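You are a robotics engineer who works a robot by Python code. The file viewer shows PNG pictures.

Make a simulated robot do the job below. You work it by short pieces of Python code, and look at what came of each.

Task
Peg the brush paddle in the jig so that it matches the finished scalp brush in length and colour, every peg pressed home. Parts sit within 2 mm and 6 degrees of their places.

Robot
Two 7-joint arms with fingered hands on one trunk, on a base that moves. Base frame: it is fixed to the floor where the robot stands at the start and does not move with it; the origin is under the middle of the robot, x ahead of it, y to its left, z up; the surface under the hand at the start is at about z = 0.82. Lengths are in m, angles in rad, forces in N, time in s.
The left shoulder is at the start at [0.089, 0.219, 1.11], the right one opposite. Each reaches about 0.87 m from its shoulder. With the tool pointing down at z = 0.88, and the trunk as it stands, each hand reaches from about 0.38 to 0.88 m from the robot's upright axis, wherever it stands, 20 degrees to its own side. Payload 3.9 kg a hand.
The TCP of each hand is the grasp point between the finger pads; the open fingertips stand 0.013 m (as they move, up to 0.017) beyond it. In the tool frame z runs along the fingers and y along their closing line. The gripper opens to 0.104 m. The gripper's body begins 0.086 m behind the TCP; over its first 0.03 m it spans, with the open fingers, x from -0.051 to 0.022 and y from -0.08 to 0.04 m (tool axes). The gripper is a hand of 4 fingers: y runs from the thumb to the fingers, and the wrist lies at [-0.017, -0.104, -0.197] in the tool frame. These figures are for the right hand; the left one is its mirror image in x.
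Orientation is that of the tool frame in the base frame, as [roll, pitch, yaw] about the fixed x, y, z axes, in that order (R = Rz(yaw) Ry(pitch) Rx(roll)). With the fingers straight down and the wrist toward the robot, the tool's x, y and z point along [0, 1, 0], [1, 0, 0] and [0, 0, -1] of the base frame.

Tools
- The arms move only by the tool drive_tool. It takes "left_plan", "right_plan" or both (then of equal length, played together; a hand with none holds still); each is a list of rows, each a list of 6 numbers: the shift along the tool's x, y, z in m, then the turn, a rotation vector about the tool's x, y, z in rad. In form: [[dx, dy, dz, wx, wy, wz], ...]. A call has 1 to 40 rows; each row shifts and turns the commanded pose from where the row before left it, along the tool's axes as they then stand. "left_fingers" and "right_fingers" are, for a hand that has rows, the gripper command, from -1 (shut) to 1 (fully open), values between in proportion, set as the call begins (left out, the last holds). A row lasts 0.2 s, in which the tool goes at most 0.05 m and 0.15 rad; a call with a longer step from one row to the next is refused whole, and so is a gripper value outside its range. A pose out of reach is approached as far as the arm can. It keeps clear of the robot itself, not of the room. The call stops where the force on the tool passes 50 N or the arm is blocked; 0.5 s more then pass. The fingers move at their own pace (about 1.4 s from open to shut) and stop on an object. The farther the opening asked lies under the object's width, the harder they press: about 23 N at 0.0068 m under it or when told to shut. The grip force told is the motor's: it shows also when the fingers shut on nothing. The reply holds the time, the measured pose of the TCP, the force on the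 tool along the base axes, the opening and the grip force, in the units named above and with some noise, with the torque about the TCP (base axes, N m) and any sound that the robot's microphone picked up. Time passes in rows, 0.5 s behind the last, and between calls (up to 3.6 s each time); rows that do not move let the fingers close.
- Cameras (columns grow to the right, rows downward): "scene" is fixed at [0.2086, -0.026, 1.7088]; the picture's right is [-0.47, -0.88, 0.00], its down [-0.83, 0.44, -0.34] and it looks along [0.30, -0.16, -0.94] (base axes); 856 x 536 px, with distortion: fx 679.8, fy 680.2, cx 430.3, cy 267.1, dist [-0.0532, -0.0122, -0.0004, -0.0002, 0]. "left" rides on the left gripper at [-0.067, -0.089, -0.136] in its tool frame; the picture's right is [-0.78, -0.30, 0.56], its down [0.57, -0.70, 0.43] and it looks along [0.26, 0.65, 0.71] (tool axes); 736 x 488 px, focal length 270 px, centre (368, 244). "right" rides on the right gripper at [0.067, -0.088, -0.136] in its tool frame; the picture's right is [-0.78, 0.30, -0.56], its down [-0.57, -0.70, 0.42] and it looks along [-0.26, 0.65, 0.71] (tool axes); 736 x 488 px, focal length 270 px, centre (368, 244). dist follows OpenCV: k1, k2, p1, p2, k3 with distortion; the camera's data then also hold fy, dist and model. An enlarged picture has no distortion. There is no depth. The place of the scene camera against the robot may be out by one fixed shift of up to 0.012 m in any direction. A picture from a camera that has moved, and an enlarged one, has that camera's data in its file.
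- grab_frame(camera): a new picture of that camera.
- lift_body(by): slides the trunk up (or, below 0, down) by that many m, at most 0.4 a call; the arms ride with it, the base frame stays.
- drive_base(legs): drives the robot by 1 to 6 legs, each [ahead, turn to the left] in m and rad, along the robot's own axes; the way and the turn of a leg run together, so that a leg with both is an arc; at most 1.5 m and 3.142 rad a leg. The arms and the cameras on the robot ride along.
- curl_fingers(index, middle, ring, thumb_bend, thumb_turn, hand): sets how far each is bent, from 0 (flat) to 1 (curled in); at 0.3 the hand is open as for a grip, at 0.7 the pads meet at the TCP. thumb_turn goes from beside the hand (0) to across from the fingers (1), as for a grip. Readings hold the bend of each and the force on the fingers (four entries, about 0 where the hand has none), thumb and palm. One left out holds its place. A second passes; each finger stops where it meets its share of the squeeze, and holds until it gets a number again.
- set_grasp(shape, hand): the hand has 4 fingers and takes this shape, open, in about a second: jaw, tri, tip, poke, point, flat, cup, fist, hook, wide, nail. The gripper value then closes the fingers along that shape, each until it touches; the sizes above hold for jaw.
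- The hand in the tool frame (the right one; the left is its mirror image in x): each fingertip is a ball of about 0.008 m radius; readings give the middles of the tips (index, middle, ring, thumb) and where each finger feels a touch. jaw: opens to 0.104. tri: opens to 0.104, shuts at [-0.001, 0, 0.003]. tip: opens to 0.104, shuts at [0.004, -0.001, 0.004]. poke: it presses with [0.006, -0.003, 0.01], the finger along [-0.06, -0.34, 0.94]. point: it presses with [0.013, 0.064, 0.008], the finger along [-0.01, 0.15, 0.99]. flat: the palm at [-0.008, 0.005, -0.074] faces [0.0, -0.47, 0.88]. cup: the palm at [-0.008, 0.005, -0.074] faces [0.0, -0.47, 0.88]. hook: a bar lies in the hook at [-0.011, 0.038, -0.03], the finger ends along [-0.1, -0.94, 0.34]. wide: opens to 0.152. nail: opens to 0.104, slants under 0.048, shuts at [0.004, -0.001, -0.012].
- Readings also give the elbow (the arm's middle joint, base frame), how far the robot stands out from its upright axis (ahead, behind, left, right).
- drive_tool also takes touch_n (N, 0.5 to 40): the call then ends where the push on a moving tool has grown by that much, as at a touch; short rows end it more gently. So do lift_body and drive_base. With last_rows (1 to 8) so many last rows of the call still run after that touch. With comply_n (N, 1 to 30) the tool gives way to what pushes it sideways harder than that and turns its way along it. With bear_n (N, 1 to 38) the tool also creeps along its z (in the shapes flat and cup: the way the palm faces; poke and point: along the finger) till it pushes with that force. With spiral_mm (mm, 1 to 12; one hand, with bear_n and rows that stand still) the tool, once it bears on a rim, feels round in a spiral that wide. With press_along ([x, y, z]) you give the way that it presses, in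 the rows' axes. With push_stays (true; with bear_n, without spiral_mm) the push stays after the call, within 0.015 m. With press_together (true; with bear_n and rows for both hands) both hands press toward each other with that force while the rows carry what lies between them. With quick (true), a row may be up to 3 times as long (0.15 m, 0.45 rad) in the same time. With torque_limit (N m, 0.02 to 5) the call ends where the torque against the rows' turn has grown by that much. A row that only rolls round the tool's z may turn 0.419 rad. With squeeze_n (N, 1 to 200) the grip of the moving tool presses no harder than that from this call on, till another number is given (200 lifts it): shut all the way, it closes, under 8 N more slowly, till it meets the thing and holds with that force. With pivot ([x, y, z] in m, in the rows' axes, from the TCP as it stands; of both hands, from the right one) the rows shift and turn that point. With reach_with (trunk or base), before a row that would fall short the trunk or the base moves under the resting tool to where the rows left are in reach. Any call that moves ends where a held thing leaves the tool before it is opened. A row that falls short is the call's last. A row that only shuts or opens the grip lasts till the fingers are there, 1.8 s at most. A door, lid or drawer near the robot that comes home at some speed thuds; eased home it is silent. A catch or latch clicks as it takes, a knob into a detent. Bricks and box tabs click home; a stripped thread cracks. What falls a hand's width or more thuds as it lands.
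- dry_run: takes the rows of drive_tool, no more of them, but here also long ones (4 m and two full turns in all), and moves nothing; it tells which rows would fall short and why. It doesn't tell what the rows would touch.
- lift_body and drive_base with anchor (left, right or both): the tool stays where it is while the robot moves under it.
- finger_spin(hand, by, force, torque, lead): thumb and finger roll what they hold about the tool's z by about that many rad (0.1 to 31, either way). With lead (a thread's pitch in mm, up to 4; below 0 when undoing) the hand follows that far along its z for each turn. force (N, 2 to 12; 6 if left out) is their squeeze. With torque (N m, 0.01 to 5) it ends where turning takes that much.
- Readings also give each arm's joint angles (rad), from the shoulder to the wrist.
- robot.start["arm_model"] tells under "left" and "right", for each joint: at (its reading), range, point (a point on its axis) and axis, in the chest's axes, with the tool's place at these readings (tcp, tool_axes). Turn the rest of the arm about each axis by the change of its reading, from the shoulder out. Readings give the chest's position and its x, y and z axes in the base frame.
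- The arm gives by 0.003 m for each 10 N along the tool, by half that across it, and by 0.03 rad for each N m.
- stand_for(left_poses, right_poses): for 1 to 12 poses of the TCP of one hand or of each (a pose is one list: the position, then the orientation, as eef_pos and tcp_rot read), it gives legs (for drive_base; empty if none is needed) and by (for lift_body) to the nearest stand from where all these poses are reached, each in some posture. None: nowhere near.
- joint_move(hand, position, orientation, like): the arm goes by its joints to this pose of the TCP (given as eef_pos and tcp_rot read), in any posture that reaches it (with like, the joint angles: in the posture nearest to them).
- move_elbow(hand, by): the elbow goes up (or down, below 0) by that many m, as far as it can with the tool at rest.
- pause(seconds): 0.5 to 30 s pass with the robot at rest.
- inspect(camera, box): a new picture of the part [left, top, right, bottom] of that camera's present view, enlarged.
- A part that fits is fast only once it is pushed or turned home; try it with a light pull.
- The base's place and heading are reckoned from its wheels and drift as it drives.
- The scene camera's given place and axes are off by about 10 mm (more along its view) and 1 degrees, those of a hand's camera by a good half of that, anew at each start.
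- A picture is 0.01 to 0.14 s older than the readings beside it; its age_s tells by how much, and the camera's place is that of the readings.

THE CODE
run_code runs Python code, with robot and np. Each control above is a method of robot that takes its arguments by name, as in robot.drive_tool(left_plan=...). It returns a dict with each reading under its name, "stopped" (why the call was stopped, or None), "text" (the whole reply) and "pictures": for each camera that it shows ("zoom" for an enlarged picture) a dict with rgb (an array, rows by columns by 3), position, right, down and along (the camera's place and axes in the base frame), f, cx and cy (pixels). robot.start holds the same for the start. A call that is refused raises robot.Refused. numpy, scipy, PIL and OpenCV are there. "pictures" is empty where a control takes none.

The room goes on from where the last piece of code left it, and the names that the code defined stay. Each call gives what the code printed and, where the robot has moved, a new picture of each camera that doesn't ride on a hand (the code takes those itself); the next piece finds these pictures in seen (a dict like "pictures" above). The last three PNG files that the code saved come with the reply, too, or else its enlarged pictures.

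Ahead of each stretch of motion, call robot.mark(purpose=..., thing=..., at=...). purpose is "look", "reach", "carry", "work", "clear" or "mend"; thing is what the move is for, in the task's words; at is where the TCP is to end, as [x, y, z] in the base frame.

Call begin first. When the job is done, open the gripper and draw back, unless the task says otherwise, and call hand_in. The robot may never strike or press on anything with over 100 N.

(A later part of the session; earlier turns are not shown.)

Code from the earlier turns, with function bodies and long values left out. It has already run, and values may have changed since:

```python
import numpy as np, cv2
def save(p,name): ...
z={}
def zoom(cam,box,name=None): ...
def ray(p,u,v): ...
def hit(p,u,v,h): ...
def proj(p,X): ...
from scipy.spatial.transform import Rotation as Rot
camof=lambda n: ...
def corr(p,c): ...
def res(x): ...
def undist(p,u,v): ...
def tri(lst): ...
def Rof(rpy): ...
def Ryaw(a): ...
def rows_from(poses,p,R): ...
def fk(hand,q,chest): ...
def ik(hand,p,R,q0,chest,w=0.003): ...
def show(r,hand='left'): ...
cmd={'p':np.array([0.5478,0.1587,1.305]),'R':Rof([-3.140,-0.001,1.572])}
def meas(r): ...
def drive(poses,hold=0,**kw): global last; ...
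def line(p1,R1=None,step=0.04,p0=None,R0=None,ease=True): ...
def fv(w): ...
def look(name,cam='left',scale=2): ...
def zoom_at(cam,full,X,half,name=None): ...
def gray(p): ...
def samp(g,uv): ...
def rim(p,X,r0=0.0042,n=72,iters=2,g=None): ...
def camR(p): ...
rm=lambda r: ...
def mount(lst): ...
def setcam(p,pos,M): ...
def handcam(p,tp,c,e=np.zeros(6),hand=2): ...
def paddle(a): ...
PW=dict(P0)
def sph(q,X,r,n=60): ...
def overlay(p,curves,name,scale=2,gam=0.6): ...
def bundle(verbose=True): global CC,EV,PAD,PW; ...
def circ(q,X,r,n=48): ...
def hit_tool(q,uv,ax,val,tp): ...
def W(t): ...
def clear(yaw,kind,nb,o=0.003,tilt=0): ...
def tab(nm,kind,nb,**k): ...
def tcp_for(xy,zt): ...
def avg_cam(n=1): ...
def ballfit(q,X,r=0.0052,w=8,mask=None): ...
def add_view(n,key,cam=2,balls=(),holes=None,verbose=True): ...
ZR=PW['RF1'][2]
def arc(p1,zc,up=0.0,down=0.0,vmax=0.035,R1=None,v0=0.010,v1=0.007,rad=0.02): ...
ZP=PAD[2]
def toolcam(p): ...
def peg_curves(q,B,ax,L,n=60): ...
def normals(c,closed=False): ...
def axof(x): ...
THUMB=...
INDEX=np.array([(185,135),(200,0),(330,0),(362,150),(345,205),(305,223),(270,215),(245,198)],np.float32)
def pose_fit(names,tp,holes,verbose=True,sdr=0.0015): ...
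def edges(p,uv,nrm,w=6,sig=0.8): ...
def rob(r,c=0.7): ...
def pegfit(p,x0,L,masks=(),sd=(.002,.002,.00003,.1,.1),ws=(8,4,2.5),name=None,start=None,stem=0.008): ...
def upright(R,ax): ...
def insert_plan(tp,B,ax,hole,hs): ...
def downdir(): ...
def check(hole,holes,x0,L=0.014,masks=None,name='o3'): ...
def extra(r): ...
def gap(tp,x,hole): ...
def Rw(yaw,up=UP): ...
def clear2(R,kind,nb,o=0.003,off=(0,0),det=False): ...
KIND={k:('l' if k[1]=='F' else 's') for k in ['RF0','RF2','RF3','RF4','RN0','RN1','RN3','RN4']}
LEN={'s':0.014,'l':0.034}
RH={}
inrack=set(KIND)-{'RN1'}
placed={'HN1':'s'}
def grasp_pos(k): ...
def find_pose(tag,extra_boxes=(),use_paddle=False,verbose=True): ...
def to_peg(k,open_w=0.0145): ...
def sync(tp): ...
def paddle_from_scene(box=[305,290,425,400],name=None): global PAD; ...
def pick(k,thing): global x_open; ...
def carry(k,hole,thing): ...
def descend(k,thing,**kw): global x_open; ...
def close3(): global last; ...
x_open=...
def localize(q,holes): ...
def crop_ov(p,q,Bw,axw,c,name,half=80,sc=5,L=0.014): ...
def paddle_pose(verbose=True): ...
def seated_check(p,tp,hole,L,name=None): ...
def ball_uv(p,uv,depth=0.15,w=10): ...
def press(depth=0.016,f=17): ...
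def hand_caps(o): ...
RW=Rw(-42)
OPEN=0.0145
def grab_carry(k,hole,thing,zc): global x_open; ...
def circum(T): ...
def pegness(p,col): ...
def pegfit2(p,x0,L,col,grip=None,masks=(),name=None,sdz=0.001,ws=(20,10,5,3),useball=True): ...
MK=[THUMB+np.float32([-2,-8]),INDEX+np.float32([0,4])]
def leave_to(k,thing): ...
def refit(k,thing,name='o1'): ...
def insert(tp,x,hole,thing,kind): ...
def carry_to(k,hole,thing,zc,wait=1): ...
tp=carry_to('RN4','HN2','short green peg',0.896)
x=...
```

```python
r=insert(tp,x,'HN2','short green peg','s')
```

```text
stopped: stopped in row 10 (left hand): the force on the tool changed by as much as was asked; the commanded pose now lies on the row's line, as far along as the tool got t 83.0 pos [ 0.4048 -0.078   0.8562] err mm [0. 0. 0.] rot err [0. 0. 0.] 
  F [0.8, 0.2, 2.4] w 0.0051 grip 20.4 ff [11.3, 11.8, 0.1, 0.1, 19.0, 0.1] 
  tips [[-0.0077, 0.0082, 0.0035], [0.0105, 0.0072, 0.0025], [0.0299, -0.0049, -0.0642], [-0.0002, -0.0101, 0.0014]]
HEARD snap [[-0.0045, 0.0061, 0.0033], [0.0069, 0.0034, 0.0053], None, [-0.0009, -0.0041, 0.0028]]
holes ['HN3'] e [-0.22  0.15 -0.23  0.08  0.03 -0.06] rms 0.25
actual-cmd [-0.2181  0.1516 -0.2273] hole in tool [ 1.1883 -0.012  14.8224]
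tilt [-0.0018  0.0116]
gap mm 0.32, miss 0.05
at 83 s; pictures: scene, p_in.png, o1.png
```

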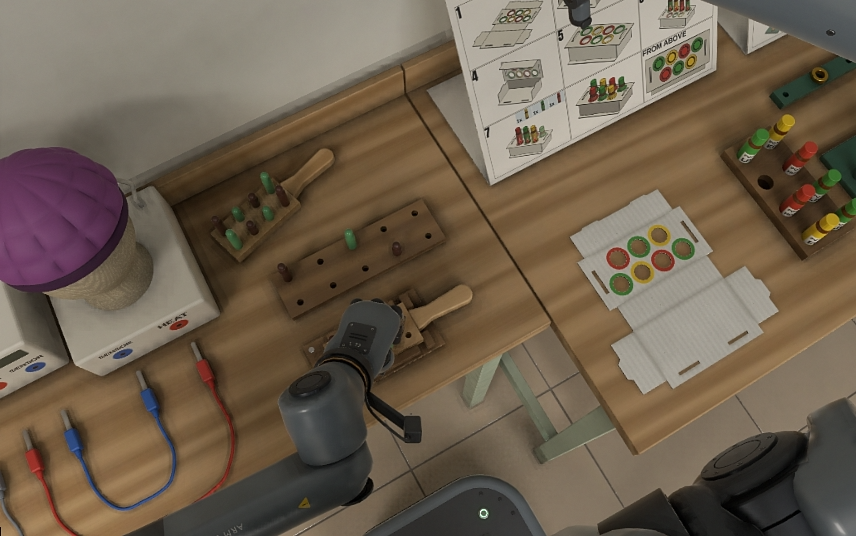

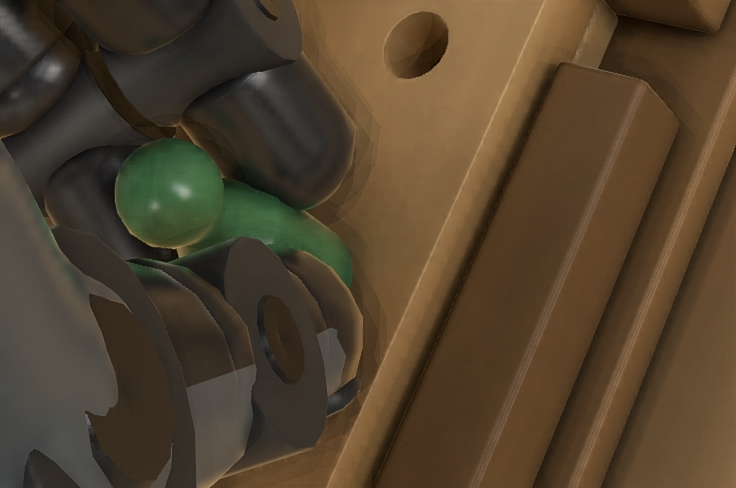

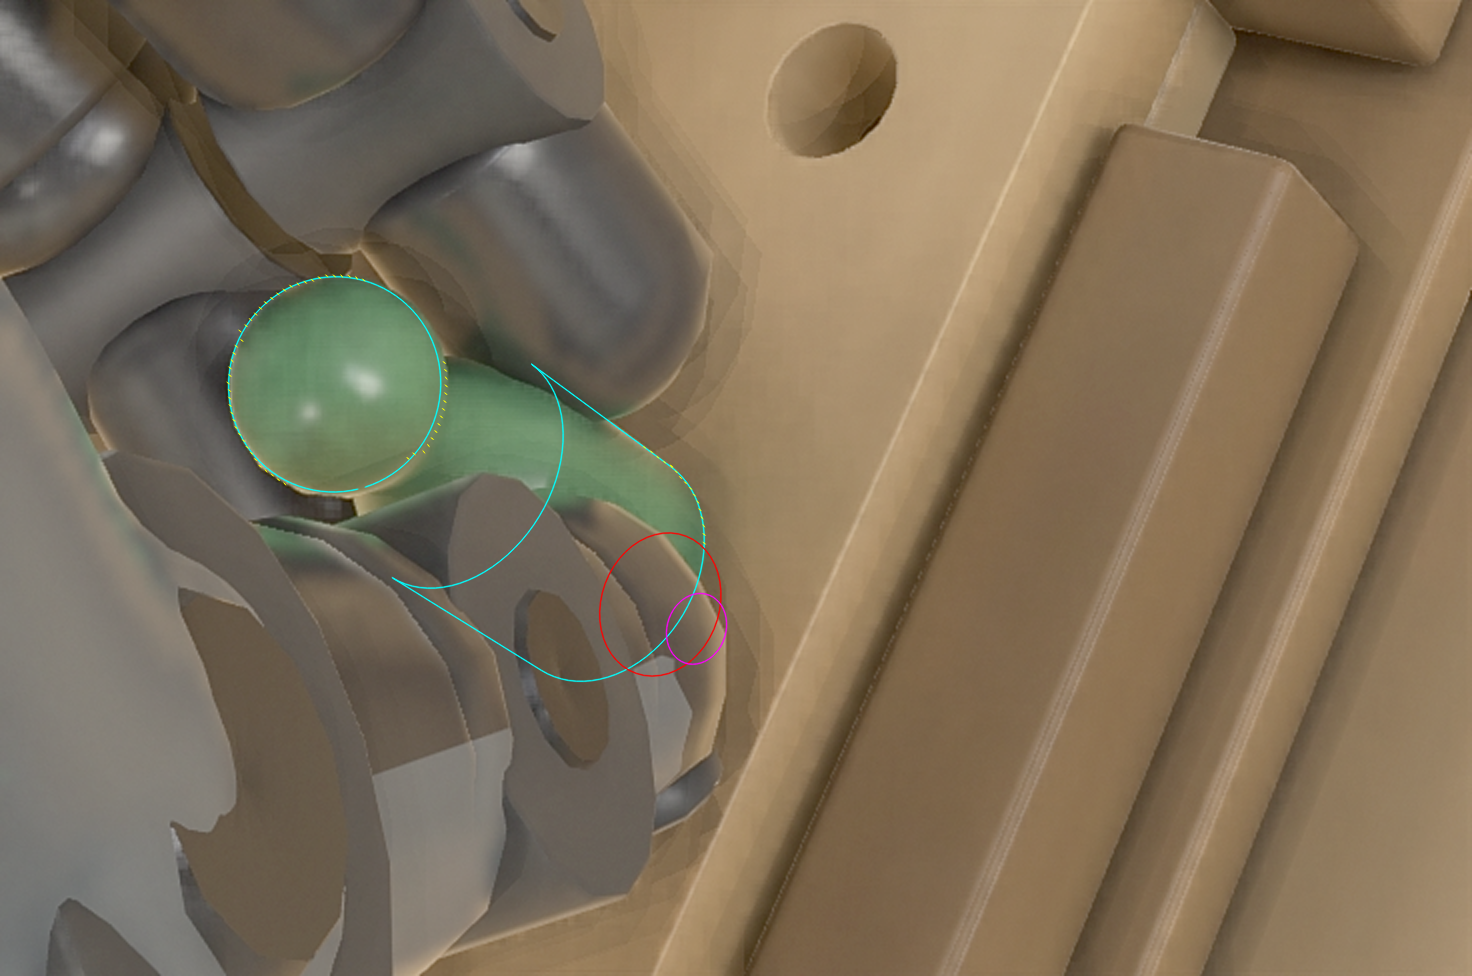

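```python
def grab(k,thing):
    global x_open
    g=grasp_pos(k);robot.mark(purpose='reach',thing=thing,at=[float(a) for a in g]);L=LEN[KIND[k]]
    h=cmd['p'][2]-g[2];n=int(np.ceil(h/0.005))
    r=drive([(g+[0,0,h*(1-(i+1)/n)],RW) for i in range(n)],touch_n=4)
    if r['stopped']: return False
    zoom('left',[325,260,445,345],'p_open');B0=RW.T@(RH[k]-g);a=RW[2]/-RW[2][2]
    x_open=pegfit(z['p_open'],np.r_[B0,a[0],a[1]],L,[THUMB+np.float32([22,55]),INDEX+np.float32([-15,-50])],ws=(12,6,3,2.5));print('planned',B0*1e3,'seen',x_open*1e3)
    if np.linalg.norm(x_open[:2]-B0[:2])>0.002: return False
    r=drive([],hold=2,left_fingers=-1,squeeze_n=20);print(r.get('left_touch'))
    return min(np.array(r['left_finger forces'])[[0,1,4]])>0.7
tp=leave_to('RN3','short brown peg')
if tp is not None:
    paddle_from_scene(name='s_pad')
    if grab('RN3','short brown peg'):
        tp=carry_to('RN3','HF2','short brown peg',0.898,wait=0)
        if tp is not None: x=refit('RN3','short brown peg');look('L8')
```

```text
stopped: None t 86.3 pos [ 0.5179 -0.1554  0.8775] err mm [-0.1624 -1.8217 -0.6767] rot err [ 0.0034  0.0068 -0.0002] 
  F [0.6, 0.4, 0.4] w 0.0158 grip 0.0 ff [0.1, 0.0, 0.0, 0.1, 0.1, 0.1] 
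  tips [[-0.0072, 0.0145, 0.0045], [0.0104, 0.0153, 0.0036], [0.0296, -0.0068, -0.0546], [0.0004, -0.0158, 0.0029]]
used ['RF1', 'RF4', 'RN2', 'RN4'] e [-0.8   0.07  0.55  0.05  0.24 -0.31] rms 0.57
actual-cmd [-0.9648 -1.7546 -0.1229] [ 0.0034  0.007  -0.0005]
stopped: None t 87.9 pos [ 0.5185 -0.1535  0.8486] err mm [0.4376 0.0783 0.2657] rot err [-0.0005 -0.0005  0.001 ] 
  F [-0.2, 0.3, -0.4] w 0.0158 grip 0.0 ff [0.0, 0.0, 0.0, 0.0, 0.1, 0.0] 
  tips [[-0.0072, 0.0145, 0.0045], [0.0104, 0.0153, 0.0036], [0.0296, -0.0068, -0.0546], [0.0004, -0.0158, 0.0029]]
planned [ 2.4513  0.2203 16.1667] seen [  1.6308   1.256   16.1655 -28.8849  62.2389]
stopped: None t 89.0 pos [ 0.5186 -0.1535  0.8488] err mm [0.5376 0.0783 0.4657] rot err [-0.0026 -0.0013  0.001 ] 
  F [-0.3, 0.4, 0.4] w 0.005 grip 14.3 ff [5.9, 5.6, 0.1, 0.0, 11.3, 0.0] 
  tips [[-0.0083, 0.01, 0.0038], [0.0104, 0.008, 0.0042], [0.0293, -0.0068, -0.0573], [0.0003, -0.0102, 0.0022]]
[[-0.0036, 0.0077, 0.0044], [0.0057, 0.0065, 0.0024], None, [0.0006, -0.0045, 0.0034]]
stopped: None t 91.1 pos [ 0.4339 -0.0796  0.8721] err mm [ 0.2797 -0.5492 -0.2446] rot err [-0.0026 -0.0013  0.001 ] 
  F [-0.1, -0.1, 0.2] w 0.0038 grip 20.4 ff [10.6, 10.4, 0.1, 0.0, 18.8, 0.0] 
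  tips [[-0.008, 0.0093, 0.0038], [0.0104, 0.008, 0.0042], [0.0292, -0.0047, -0.0641], [0.0003, -0.0102, 0.0022]]
[[-0.0033, 0.0059, 0.0028], [0.0063, 0.0055, 0.0038], None, [0.0003, -0.0035, 0.0031]]
holes ['HF3', 'HN3', 'HF3', 'HN3'] e [ 0.11  1.76 -0.12  0.52 -0.43 -0.67] rms 0.97
actual-cmd [ 0.3858  1.2098 -0.3651] [-0.0021 -0.0017  0.0003]
grip [1.0259 1.8893 3.3167]
[  1.6917   0.6024  14.9984 -42.4231 108.1362] axis at grip [1.2029 1.8484 3.4759] tip [ 2.0288 -0.2569 22.945 ]
[  1.6557   0.6244  14.9026 -43.8098 104.2545] axis at grip [1.1507 1.8261 3.376 ] tip [ 2.0039 -0.2043 22.8519]
at 91 s; pictures: scene, p_hover.png, o1.png, L8.png
```

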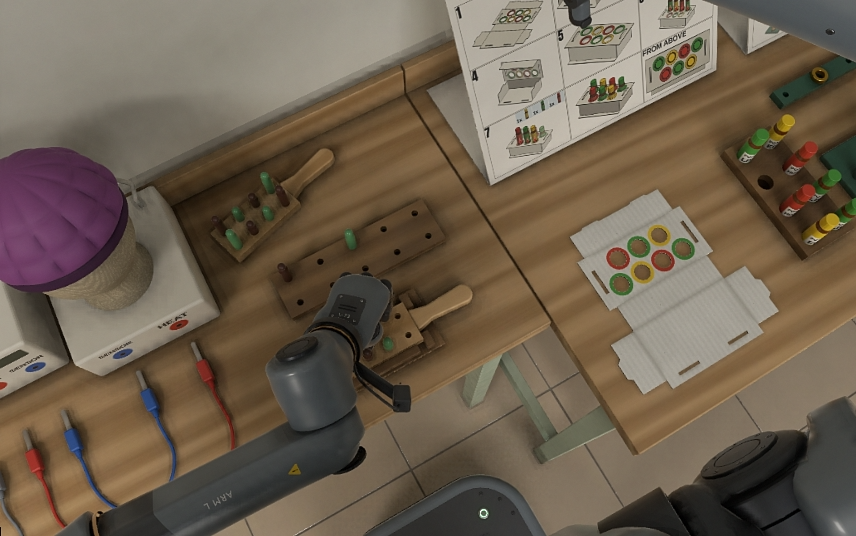

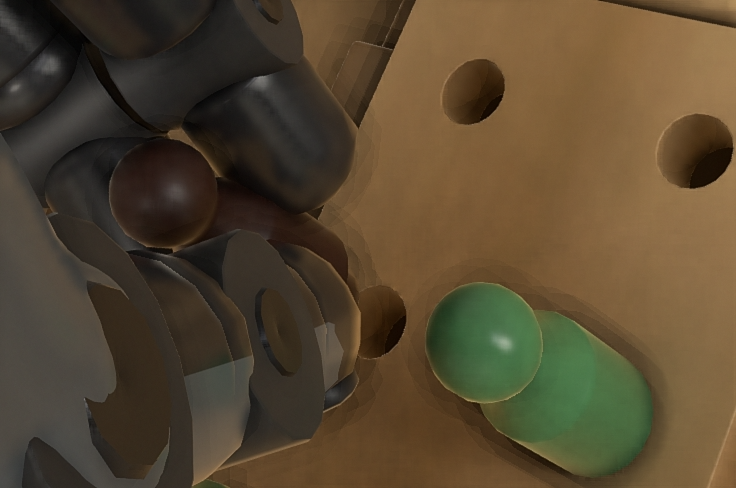

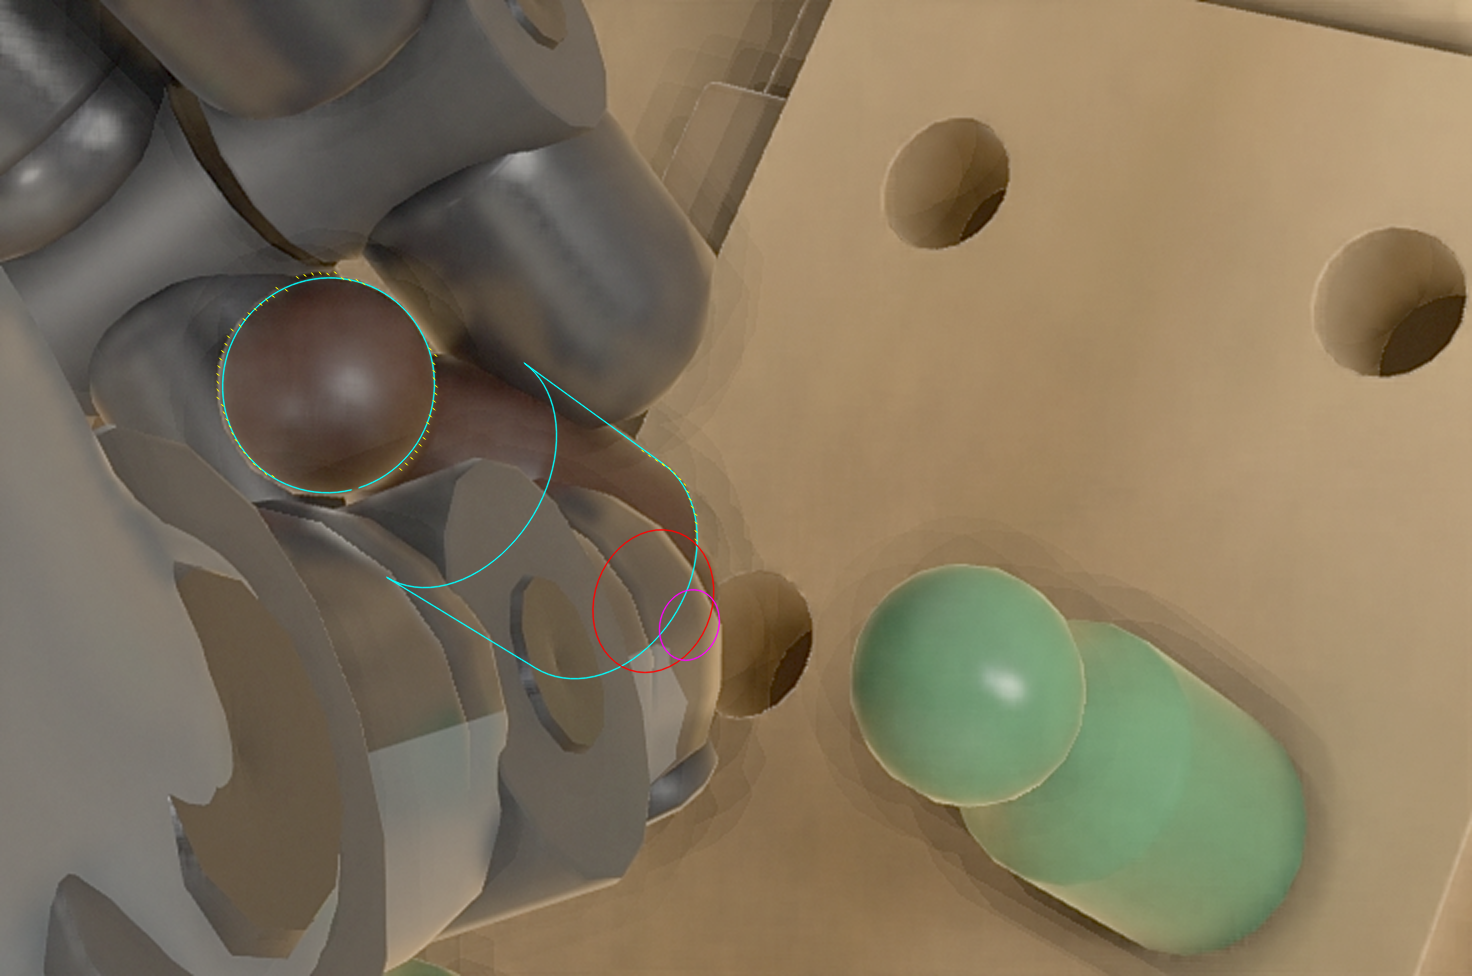

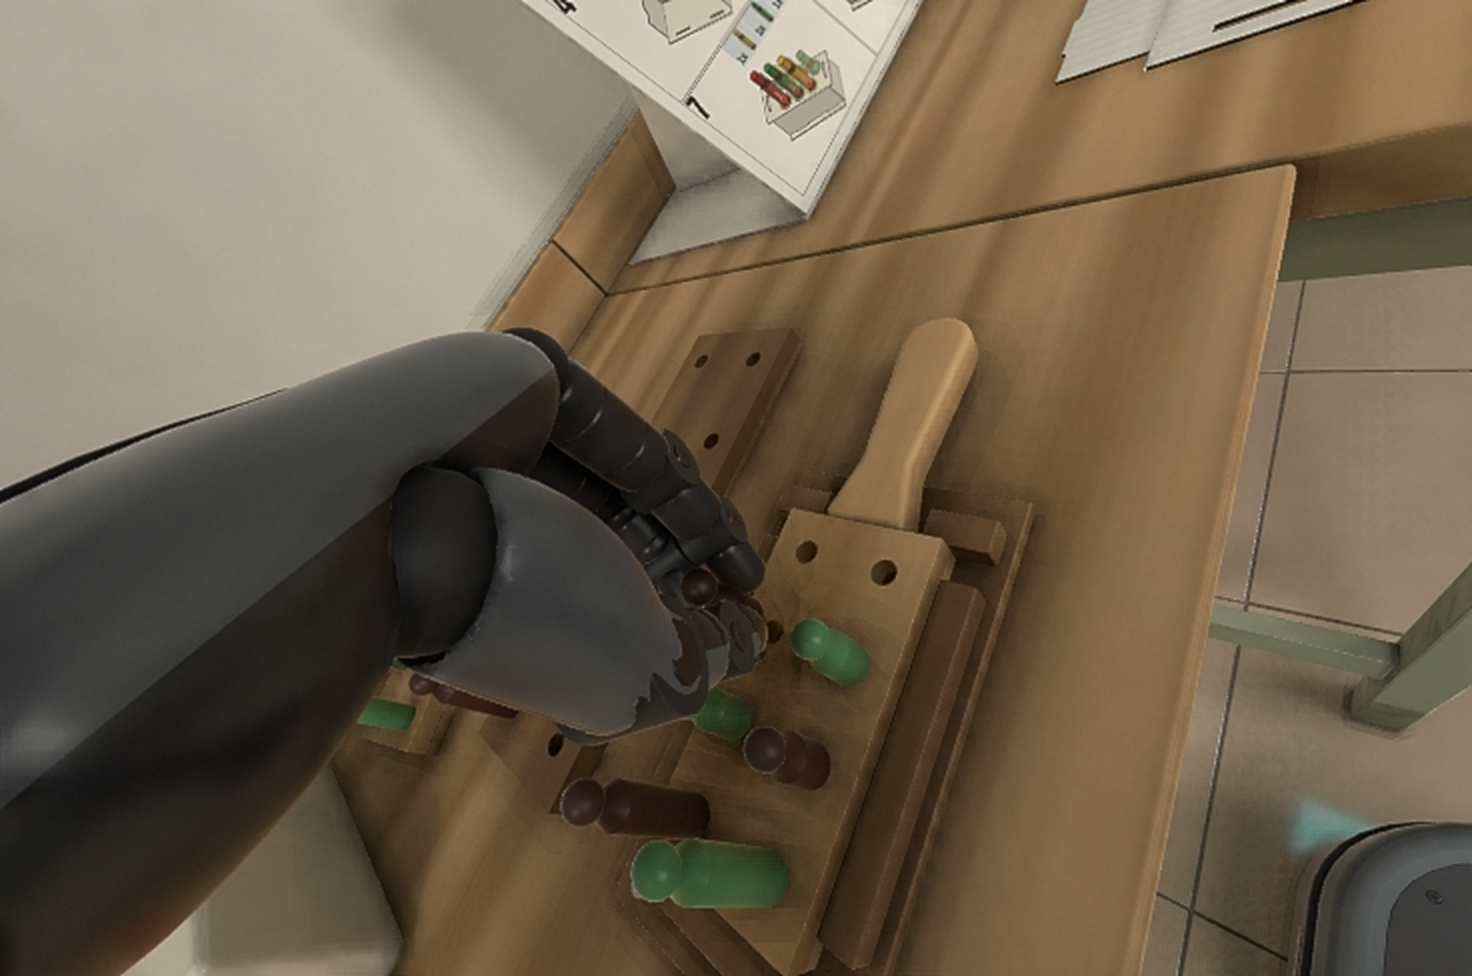

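```python
zoom('left',[275,360,425,460],'p_nb')
for h in ['HF0','HN0']: seated_check(z['p_nb'],tp,h,LEN[placed[h]])
seated_check(z['p_hover'],tp,'HN2',0.014)
r=insert(tp,x,'HF2','short brown peg','s')
```

```text
HF0 tilt [-0.003  0.005] gap mm 0.22, miss 0.06
HN0 tilt [-0.006  0.026] gap mm 0.38, miss 0.28
HN2 tilt [-0.012 -0.011] gap mm 0.47, miss 0.04
stopped: stopped in row 10 (left hand): the force on the tool changed by as much as was asked; the commanded pose now lies on the row's line, as far along as the tool got t 93.6 pos [ 0.4331 -0.0787  0.8564] err mm [0. 0. 0.] rot err [0. 0. 0.] 
  F [-0.4, -0.1, 3.1] w 0.0043 grip 19.9 ff [11.6, 12.6, 0.0, 0.1, 19.5, 0.1] 
  tips [[-0.008, 0.0093, 0.0038], [0.0107, 0.0077, 0.0028], [0.0292, -0.0047, -0.0641], [0.0003, -0.0102, 0.0022]]
HEARD snap [[-0.0027, 0.0053, 0.003], [0.0074, 0.0048, 0.0066], None, [-0.0002, -0.0042, 0.003]]
holes ['HF3', 'HN3', 'HF3', 'HN3'] e [ 0.32  1.15 -0.14  0.19  0.66  2.1 ] rms 0.83
actual-cmd [ 0.3161  1.1521 -0.1414] hole in tool [ 1.8061  0.8575 15.1908]
tilt [-0.0368 -0.0318]
gap mm 1.87, miss 0.20
at 94 s; pictures: scene, p_nb.png, p_in.png, o1.png
```

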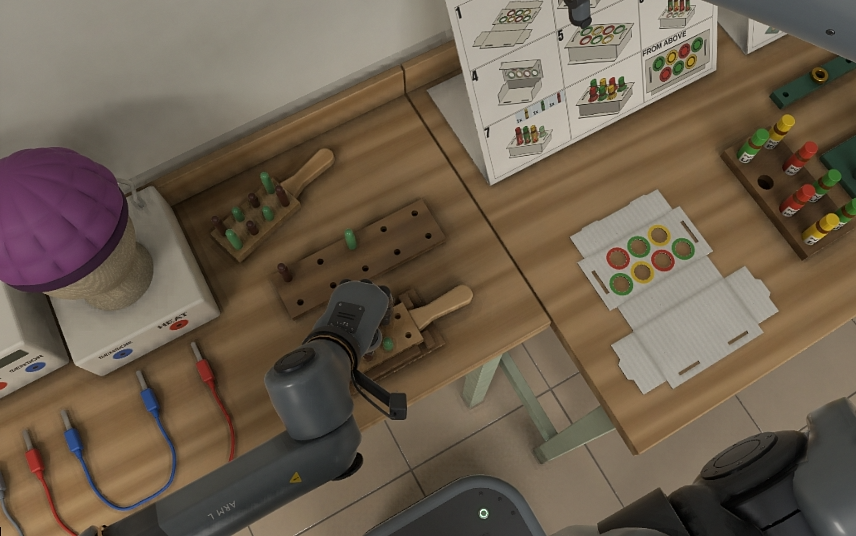

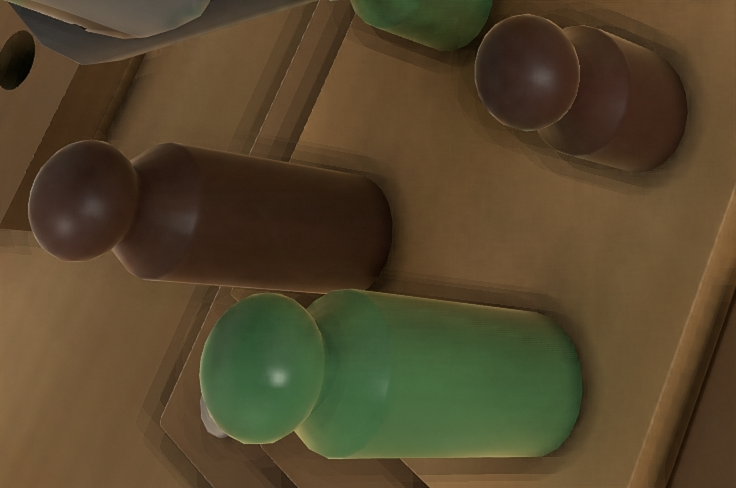

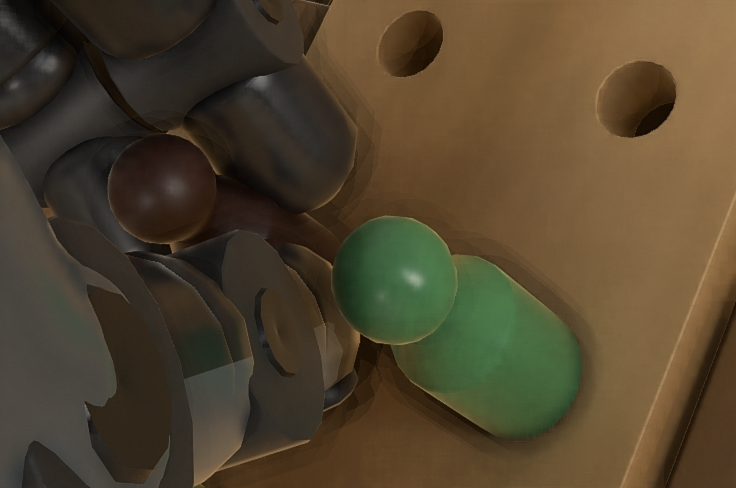

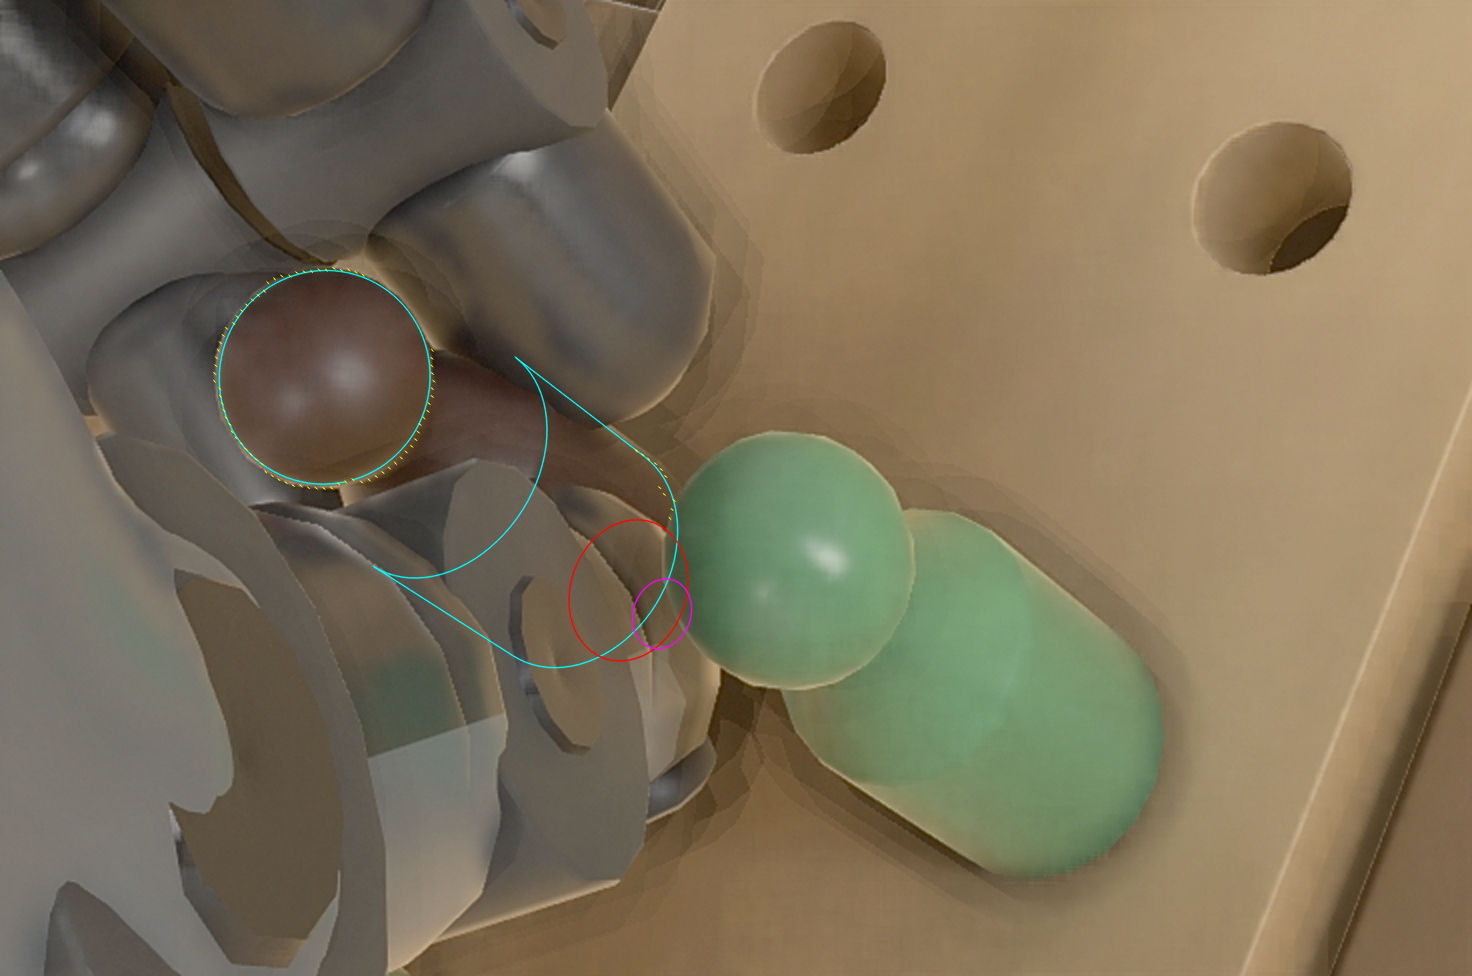

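```python
def leave_to(k,thing,shift=0.0,w=OPEN):
    g=grasp_pos(k);hz=ZR+LEN[KIND[k]]+0.016+0.012+0.004
    top=max([ZP+LEN[v]+0.016 for v in placed.values()]+[ZR+0.05])
    p0=cmd['p'].copy();cmd['p']=p0+RW[:,1]*[1,1,0]*shift+[0,0,0.001]
    ps=[(cmd['p'],cmd['R'])]+arc(np.r_[g[:2],hz],max(top+0.012+0.016,hz+0.008),up=0.028,down=0.004,R1=RW,vmax=0.04);cmd['p']=p0
    robot.mark(purpose='reach',thing=thing,at=[float(a) for a in g])
    r=drive(ps,left_fingers=fv(w))
    if r['stopped']: return None
    tp=find_pose('x');print('actual-cmd',(tp[0]-cmd['p'])*1e3,Rot.from_matrix(tp[1]@cmd['R'].T).as_rotvec());sync(tp);return tp
tp=leave_to('RF0','long brown peg',shift=0.001,w=0.0135)
if tp is not None:
    paddle_from_scene(name='s_pad');look('L9')
    full=handcam(z['L4'],tp,CC[2]);zoom_at('left',full,PW['HF2']+[-0.01,0.005,0.015],70,'p_nb2')
    for h in ['HF2','HN2','HF1','HN1']: seated_check(z['p_nb2'],tp,h,LEN[placed[h]])
```

```text
stopped: None t 96.0 pos [ 0.5579 -0.0047  0.9007] err mm [-0.0724 -1.1217  2.5233] rot err [ 0.003   0.0004 -0.0041] 
  F [0.4, 0.7, -1.0] w 0.013 grip 0.0 ff [0.0, 0.0, 0.0, 0.1, 0.1, 0.1] 
  tips [[-0.0082, 0.0148, 0.0037], [0.0107, 0.0151, 0.0033], [0.03, -0.0068, -0.0542], [0.0002, -0.0159, 0.0027]]
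used ['RF2', 'RF1', 'RN0', 'RN1'] e [ 0.15  2.11 -1.08  1.47  0.12  0.1 ] rms 1.33
actual-cmd [0.0749 0.993  1.4434] [ 0.0045  0.0005 -0.004 ]
paddle moved [-0.81  0.44  1.81] ['HF3', 'HN3']
HF2 tilt [0.012 0.007] gap mm 0.24, miss 0.13
HN2 tilt [-0.008  0.006] gap mm 0.81, miss 0.05
HF1 tilt [-0.015  0.028] gap mm 0.78, miss 0.04
HN1 tilt [0.003 0.014] gap mm 0.02, miss 0.29
at 96 s; pictures: scene, s_pad.png, L9.png, p_nb2.png
```

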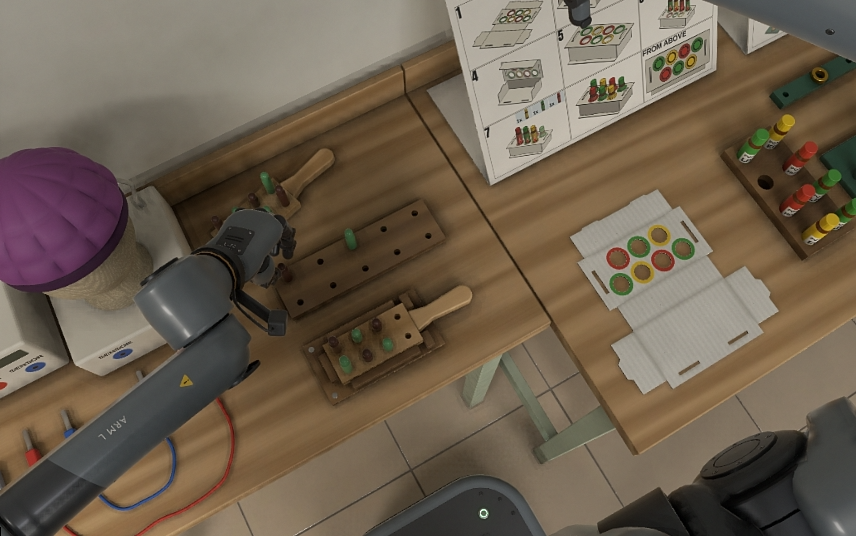

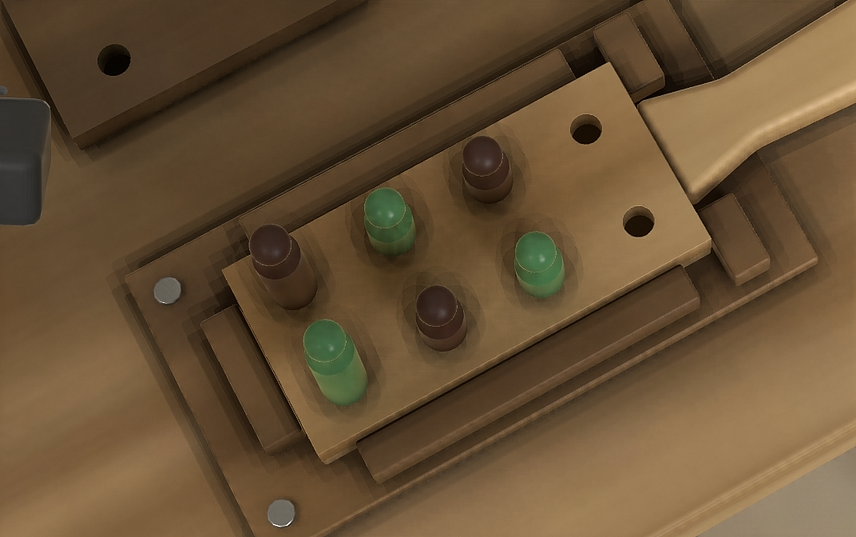

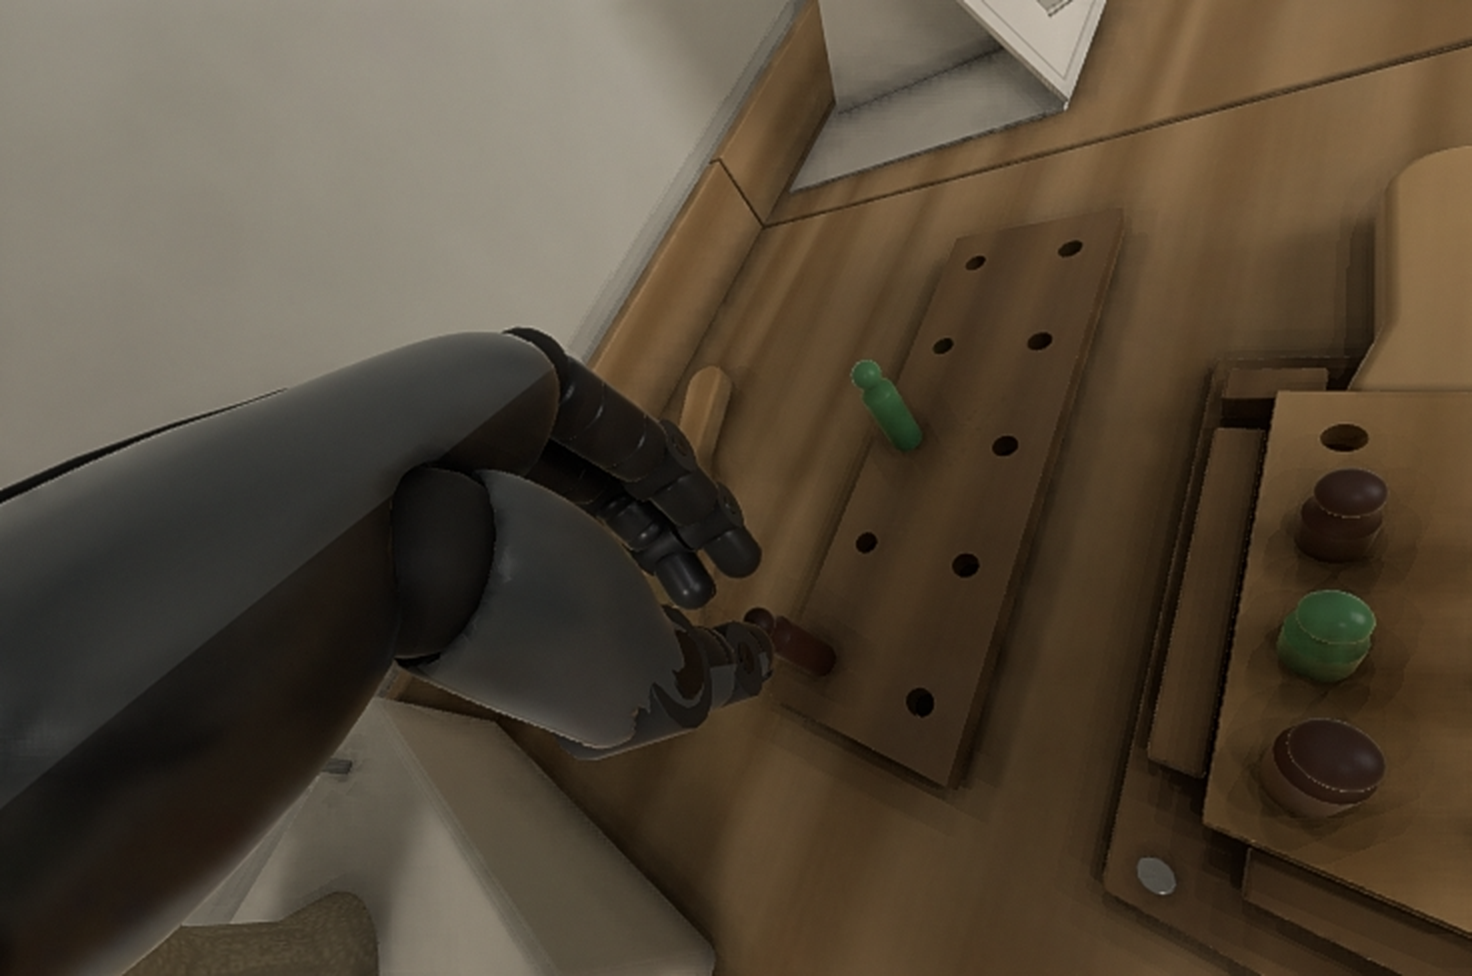

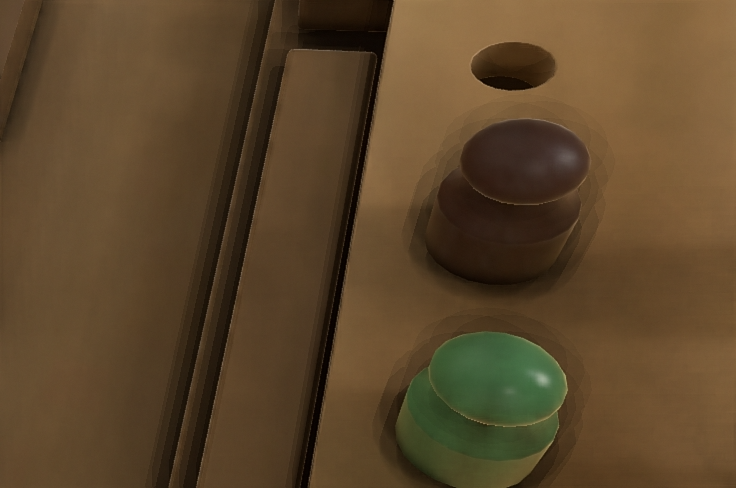

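```python
if grab('RF0','long brown peg'):
    tp=carry_to('RF0','HN3','long brown peg',0.925,wait=0)
    if tp is not None: x=refit('RF0','long brown peg');look('L8')
```

```text
stopped: None t 97.7 pos [ 0.557  -0.0055  0.8637] err mm [-0.9724 -1.9217 -2.0343] rot err [ 0.0045 -0.0023  0.0049] 
  F [0.1, 0.7, -0.3] w 0.013 grip 0.1 ff [0.1, 0.0, 0.1, 0.0, 0.1, 0.0] 
  tips [[-0.0082, 0.0148, 0.0037], [0.0107, 0.0151, 0.0033], [0.03, -0.0068, -0.0542], [0.0002, -0.0159, 0.0027]]
planned [ 2.7984 -0.9945 33.5208] seen [  4.1905  -0.0509  33.5149 -12.2789  70.817 ]
stopped: None t 98.8 pos [ 0.5572 -0.0054  0.8641] err mm [-0.7724 -1.8217 -1.6343] rot err [ 0.0045 -0.0023  0.0049] 
  F [0.1, 0.5, -0.6] w 0.003 grip 13.9 ff [5.2, 8.8, 0.0, 0.1, 12.7, 0.1] 
  tips [[-0.0074, 0.0065, 0.004], [0.0113, 0.0111, 0.0037], [0.0298, -0.0073, -0.0589], [-0.0005, -0.0104, 0.0026]]
[[-0.0029, 0.0042, 0.004], [0.0088, 0.0054, 0.003], None, [0.0013, -0.0035, 0.0032]]
stopped: None t 101.4 pos [ 0.4036 -0.1107  0.89  ] err mm [ 0.6592 -2.0378  0.2554] rot err [ 0.0031 -0.001   0.0049] 
  F [-0.2, 0.3, 0.5] w 0.0028 grip 14.2 ff [6.8, 11.7, 0.0, 0.0, 13.6, 0.0] 
  tips [[-0.0074, 0.0065, 0.004], [0.0113, 0.0111, 0.0037], [0.0305, -0.0034, -0.0646], [-0.0001, -0.0089, 0.002]]
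[[-0.0017, 0.0047, 0.004], [0.0073, 0.0071, 0.0043], None, [0.0011, -0.0044, 0.0027]]
holes ['HN3'] e [-0.25  0.5  -0.18  0.21  0.11  0.01] rms 0.42
actual-cmd [ 0.4109 -1.54    0.0731] [ 0.0033 -0.0009  0.0049]
grip [3.7699 1.8658 3.45  ]
[  3.2729  -0.072   32.4829  23.6988 110.221 ] axis at grip [3.9558 3.1043 3.6655] tip [ 3.0845 -0.9482 40.4326]
[  2.777   -0.6178  31.3819  28.6862 100.6387] axis at grip [3.6044 2.2848 2.5394] tip [ 2.5488 -1.4186 39.3385]
at 101 s; pictures: scene, p_hover.png, o1.png, L8.png
```

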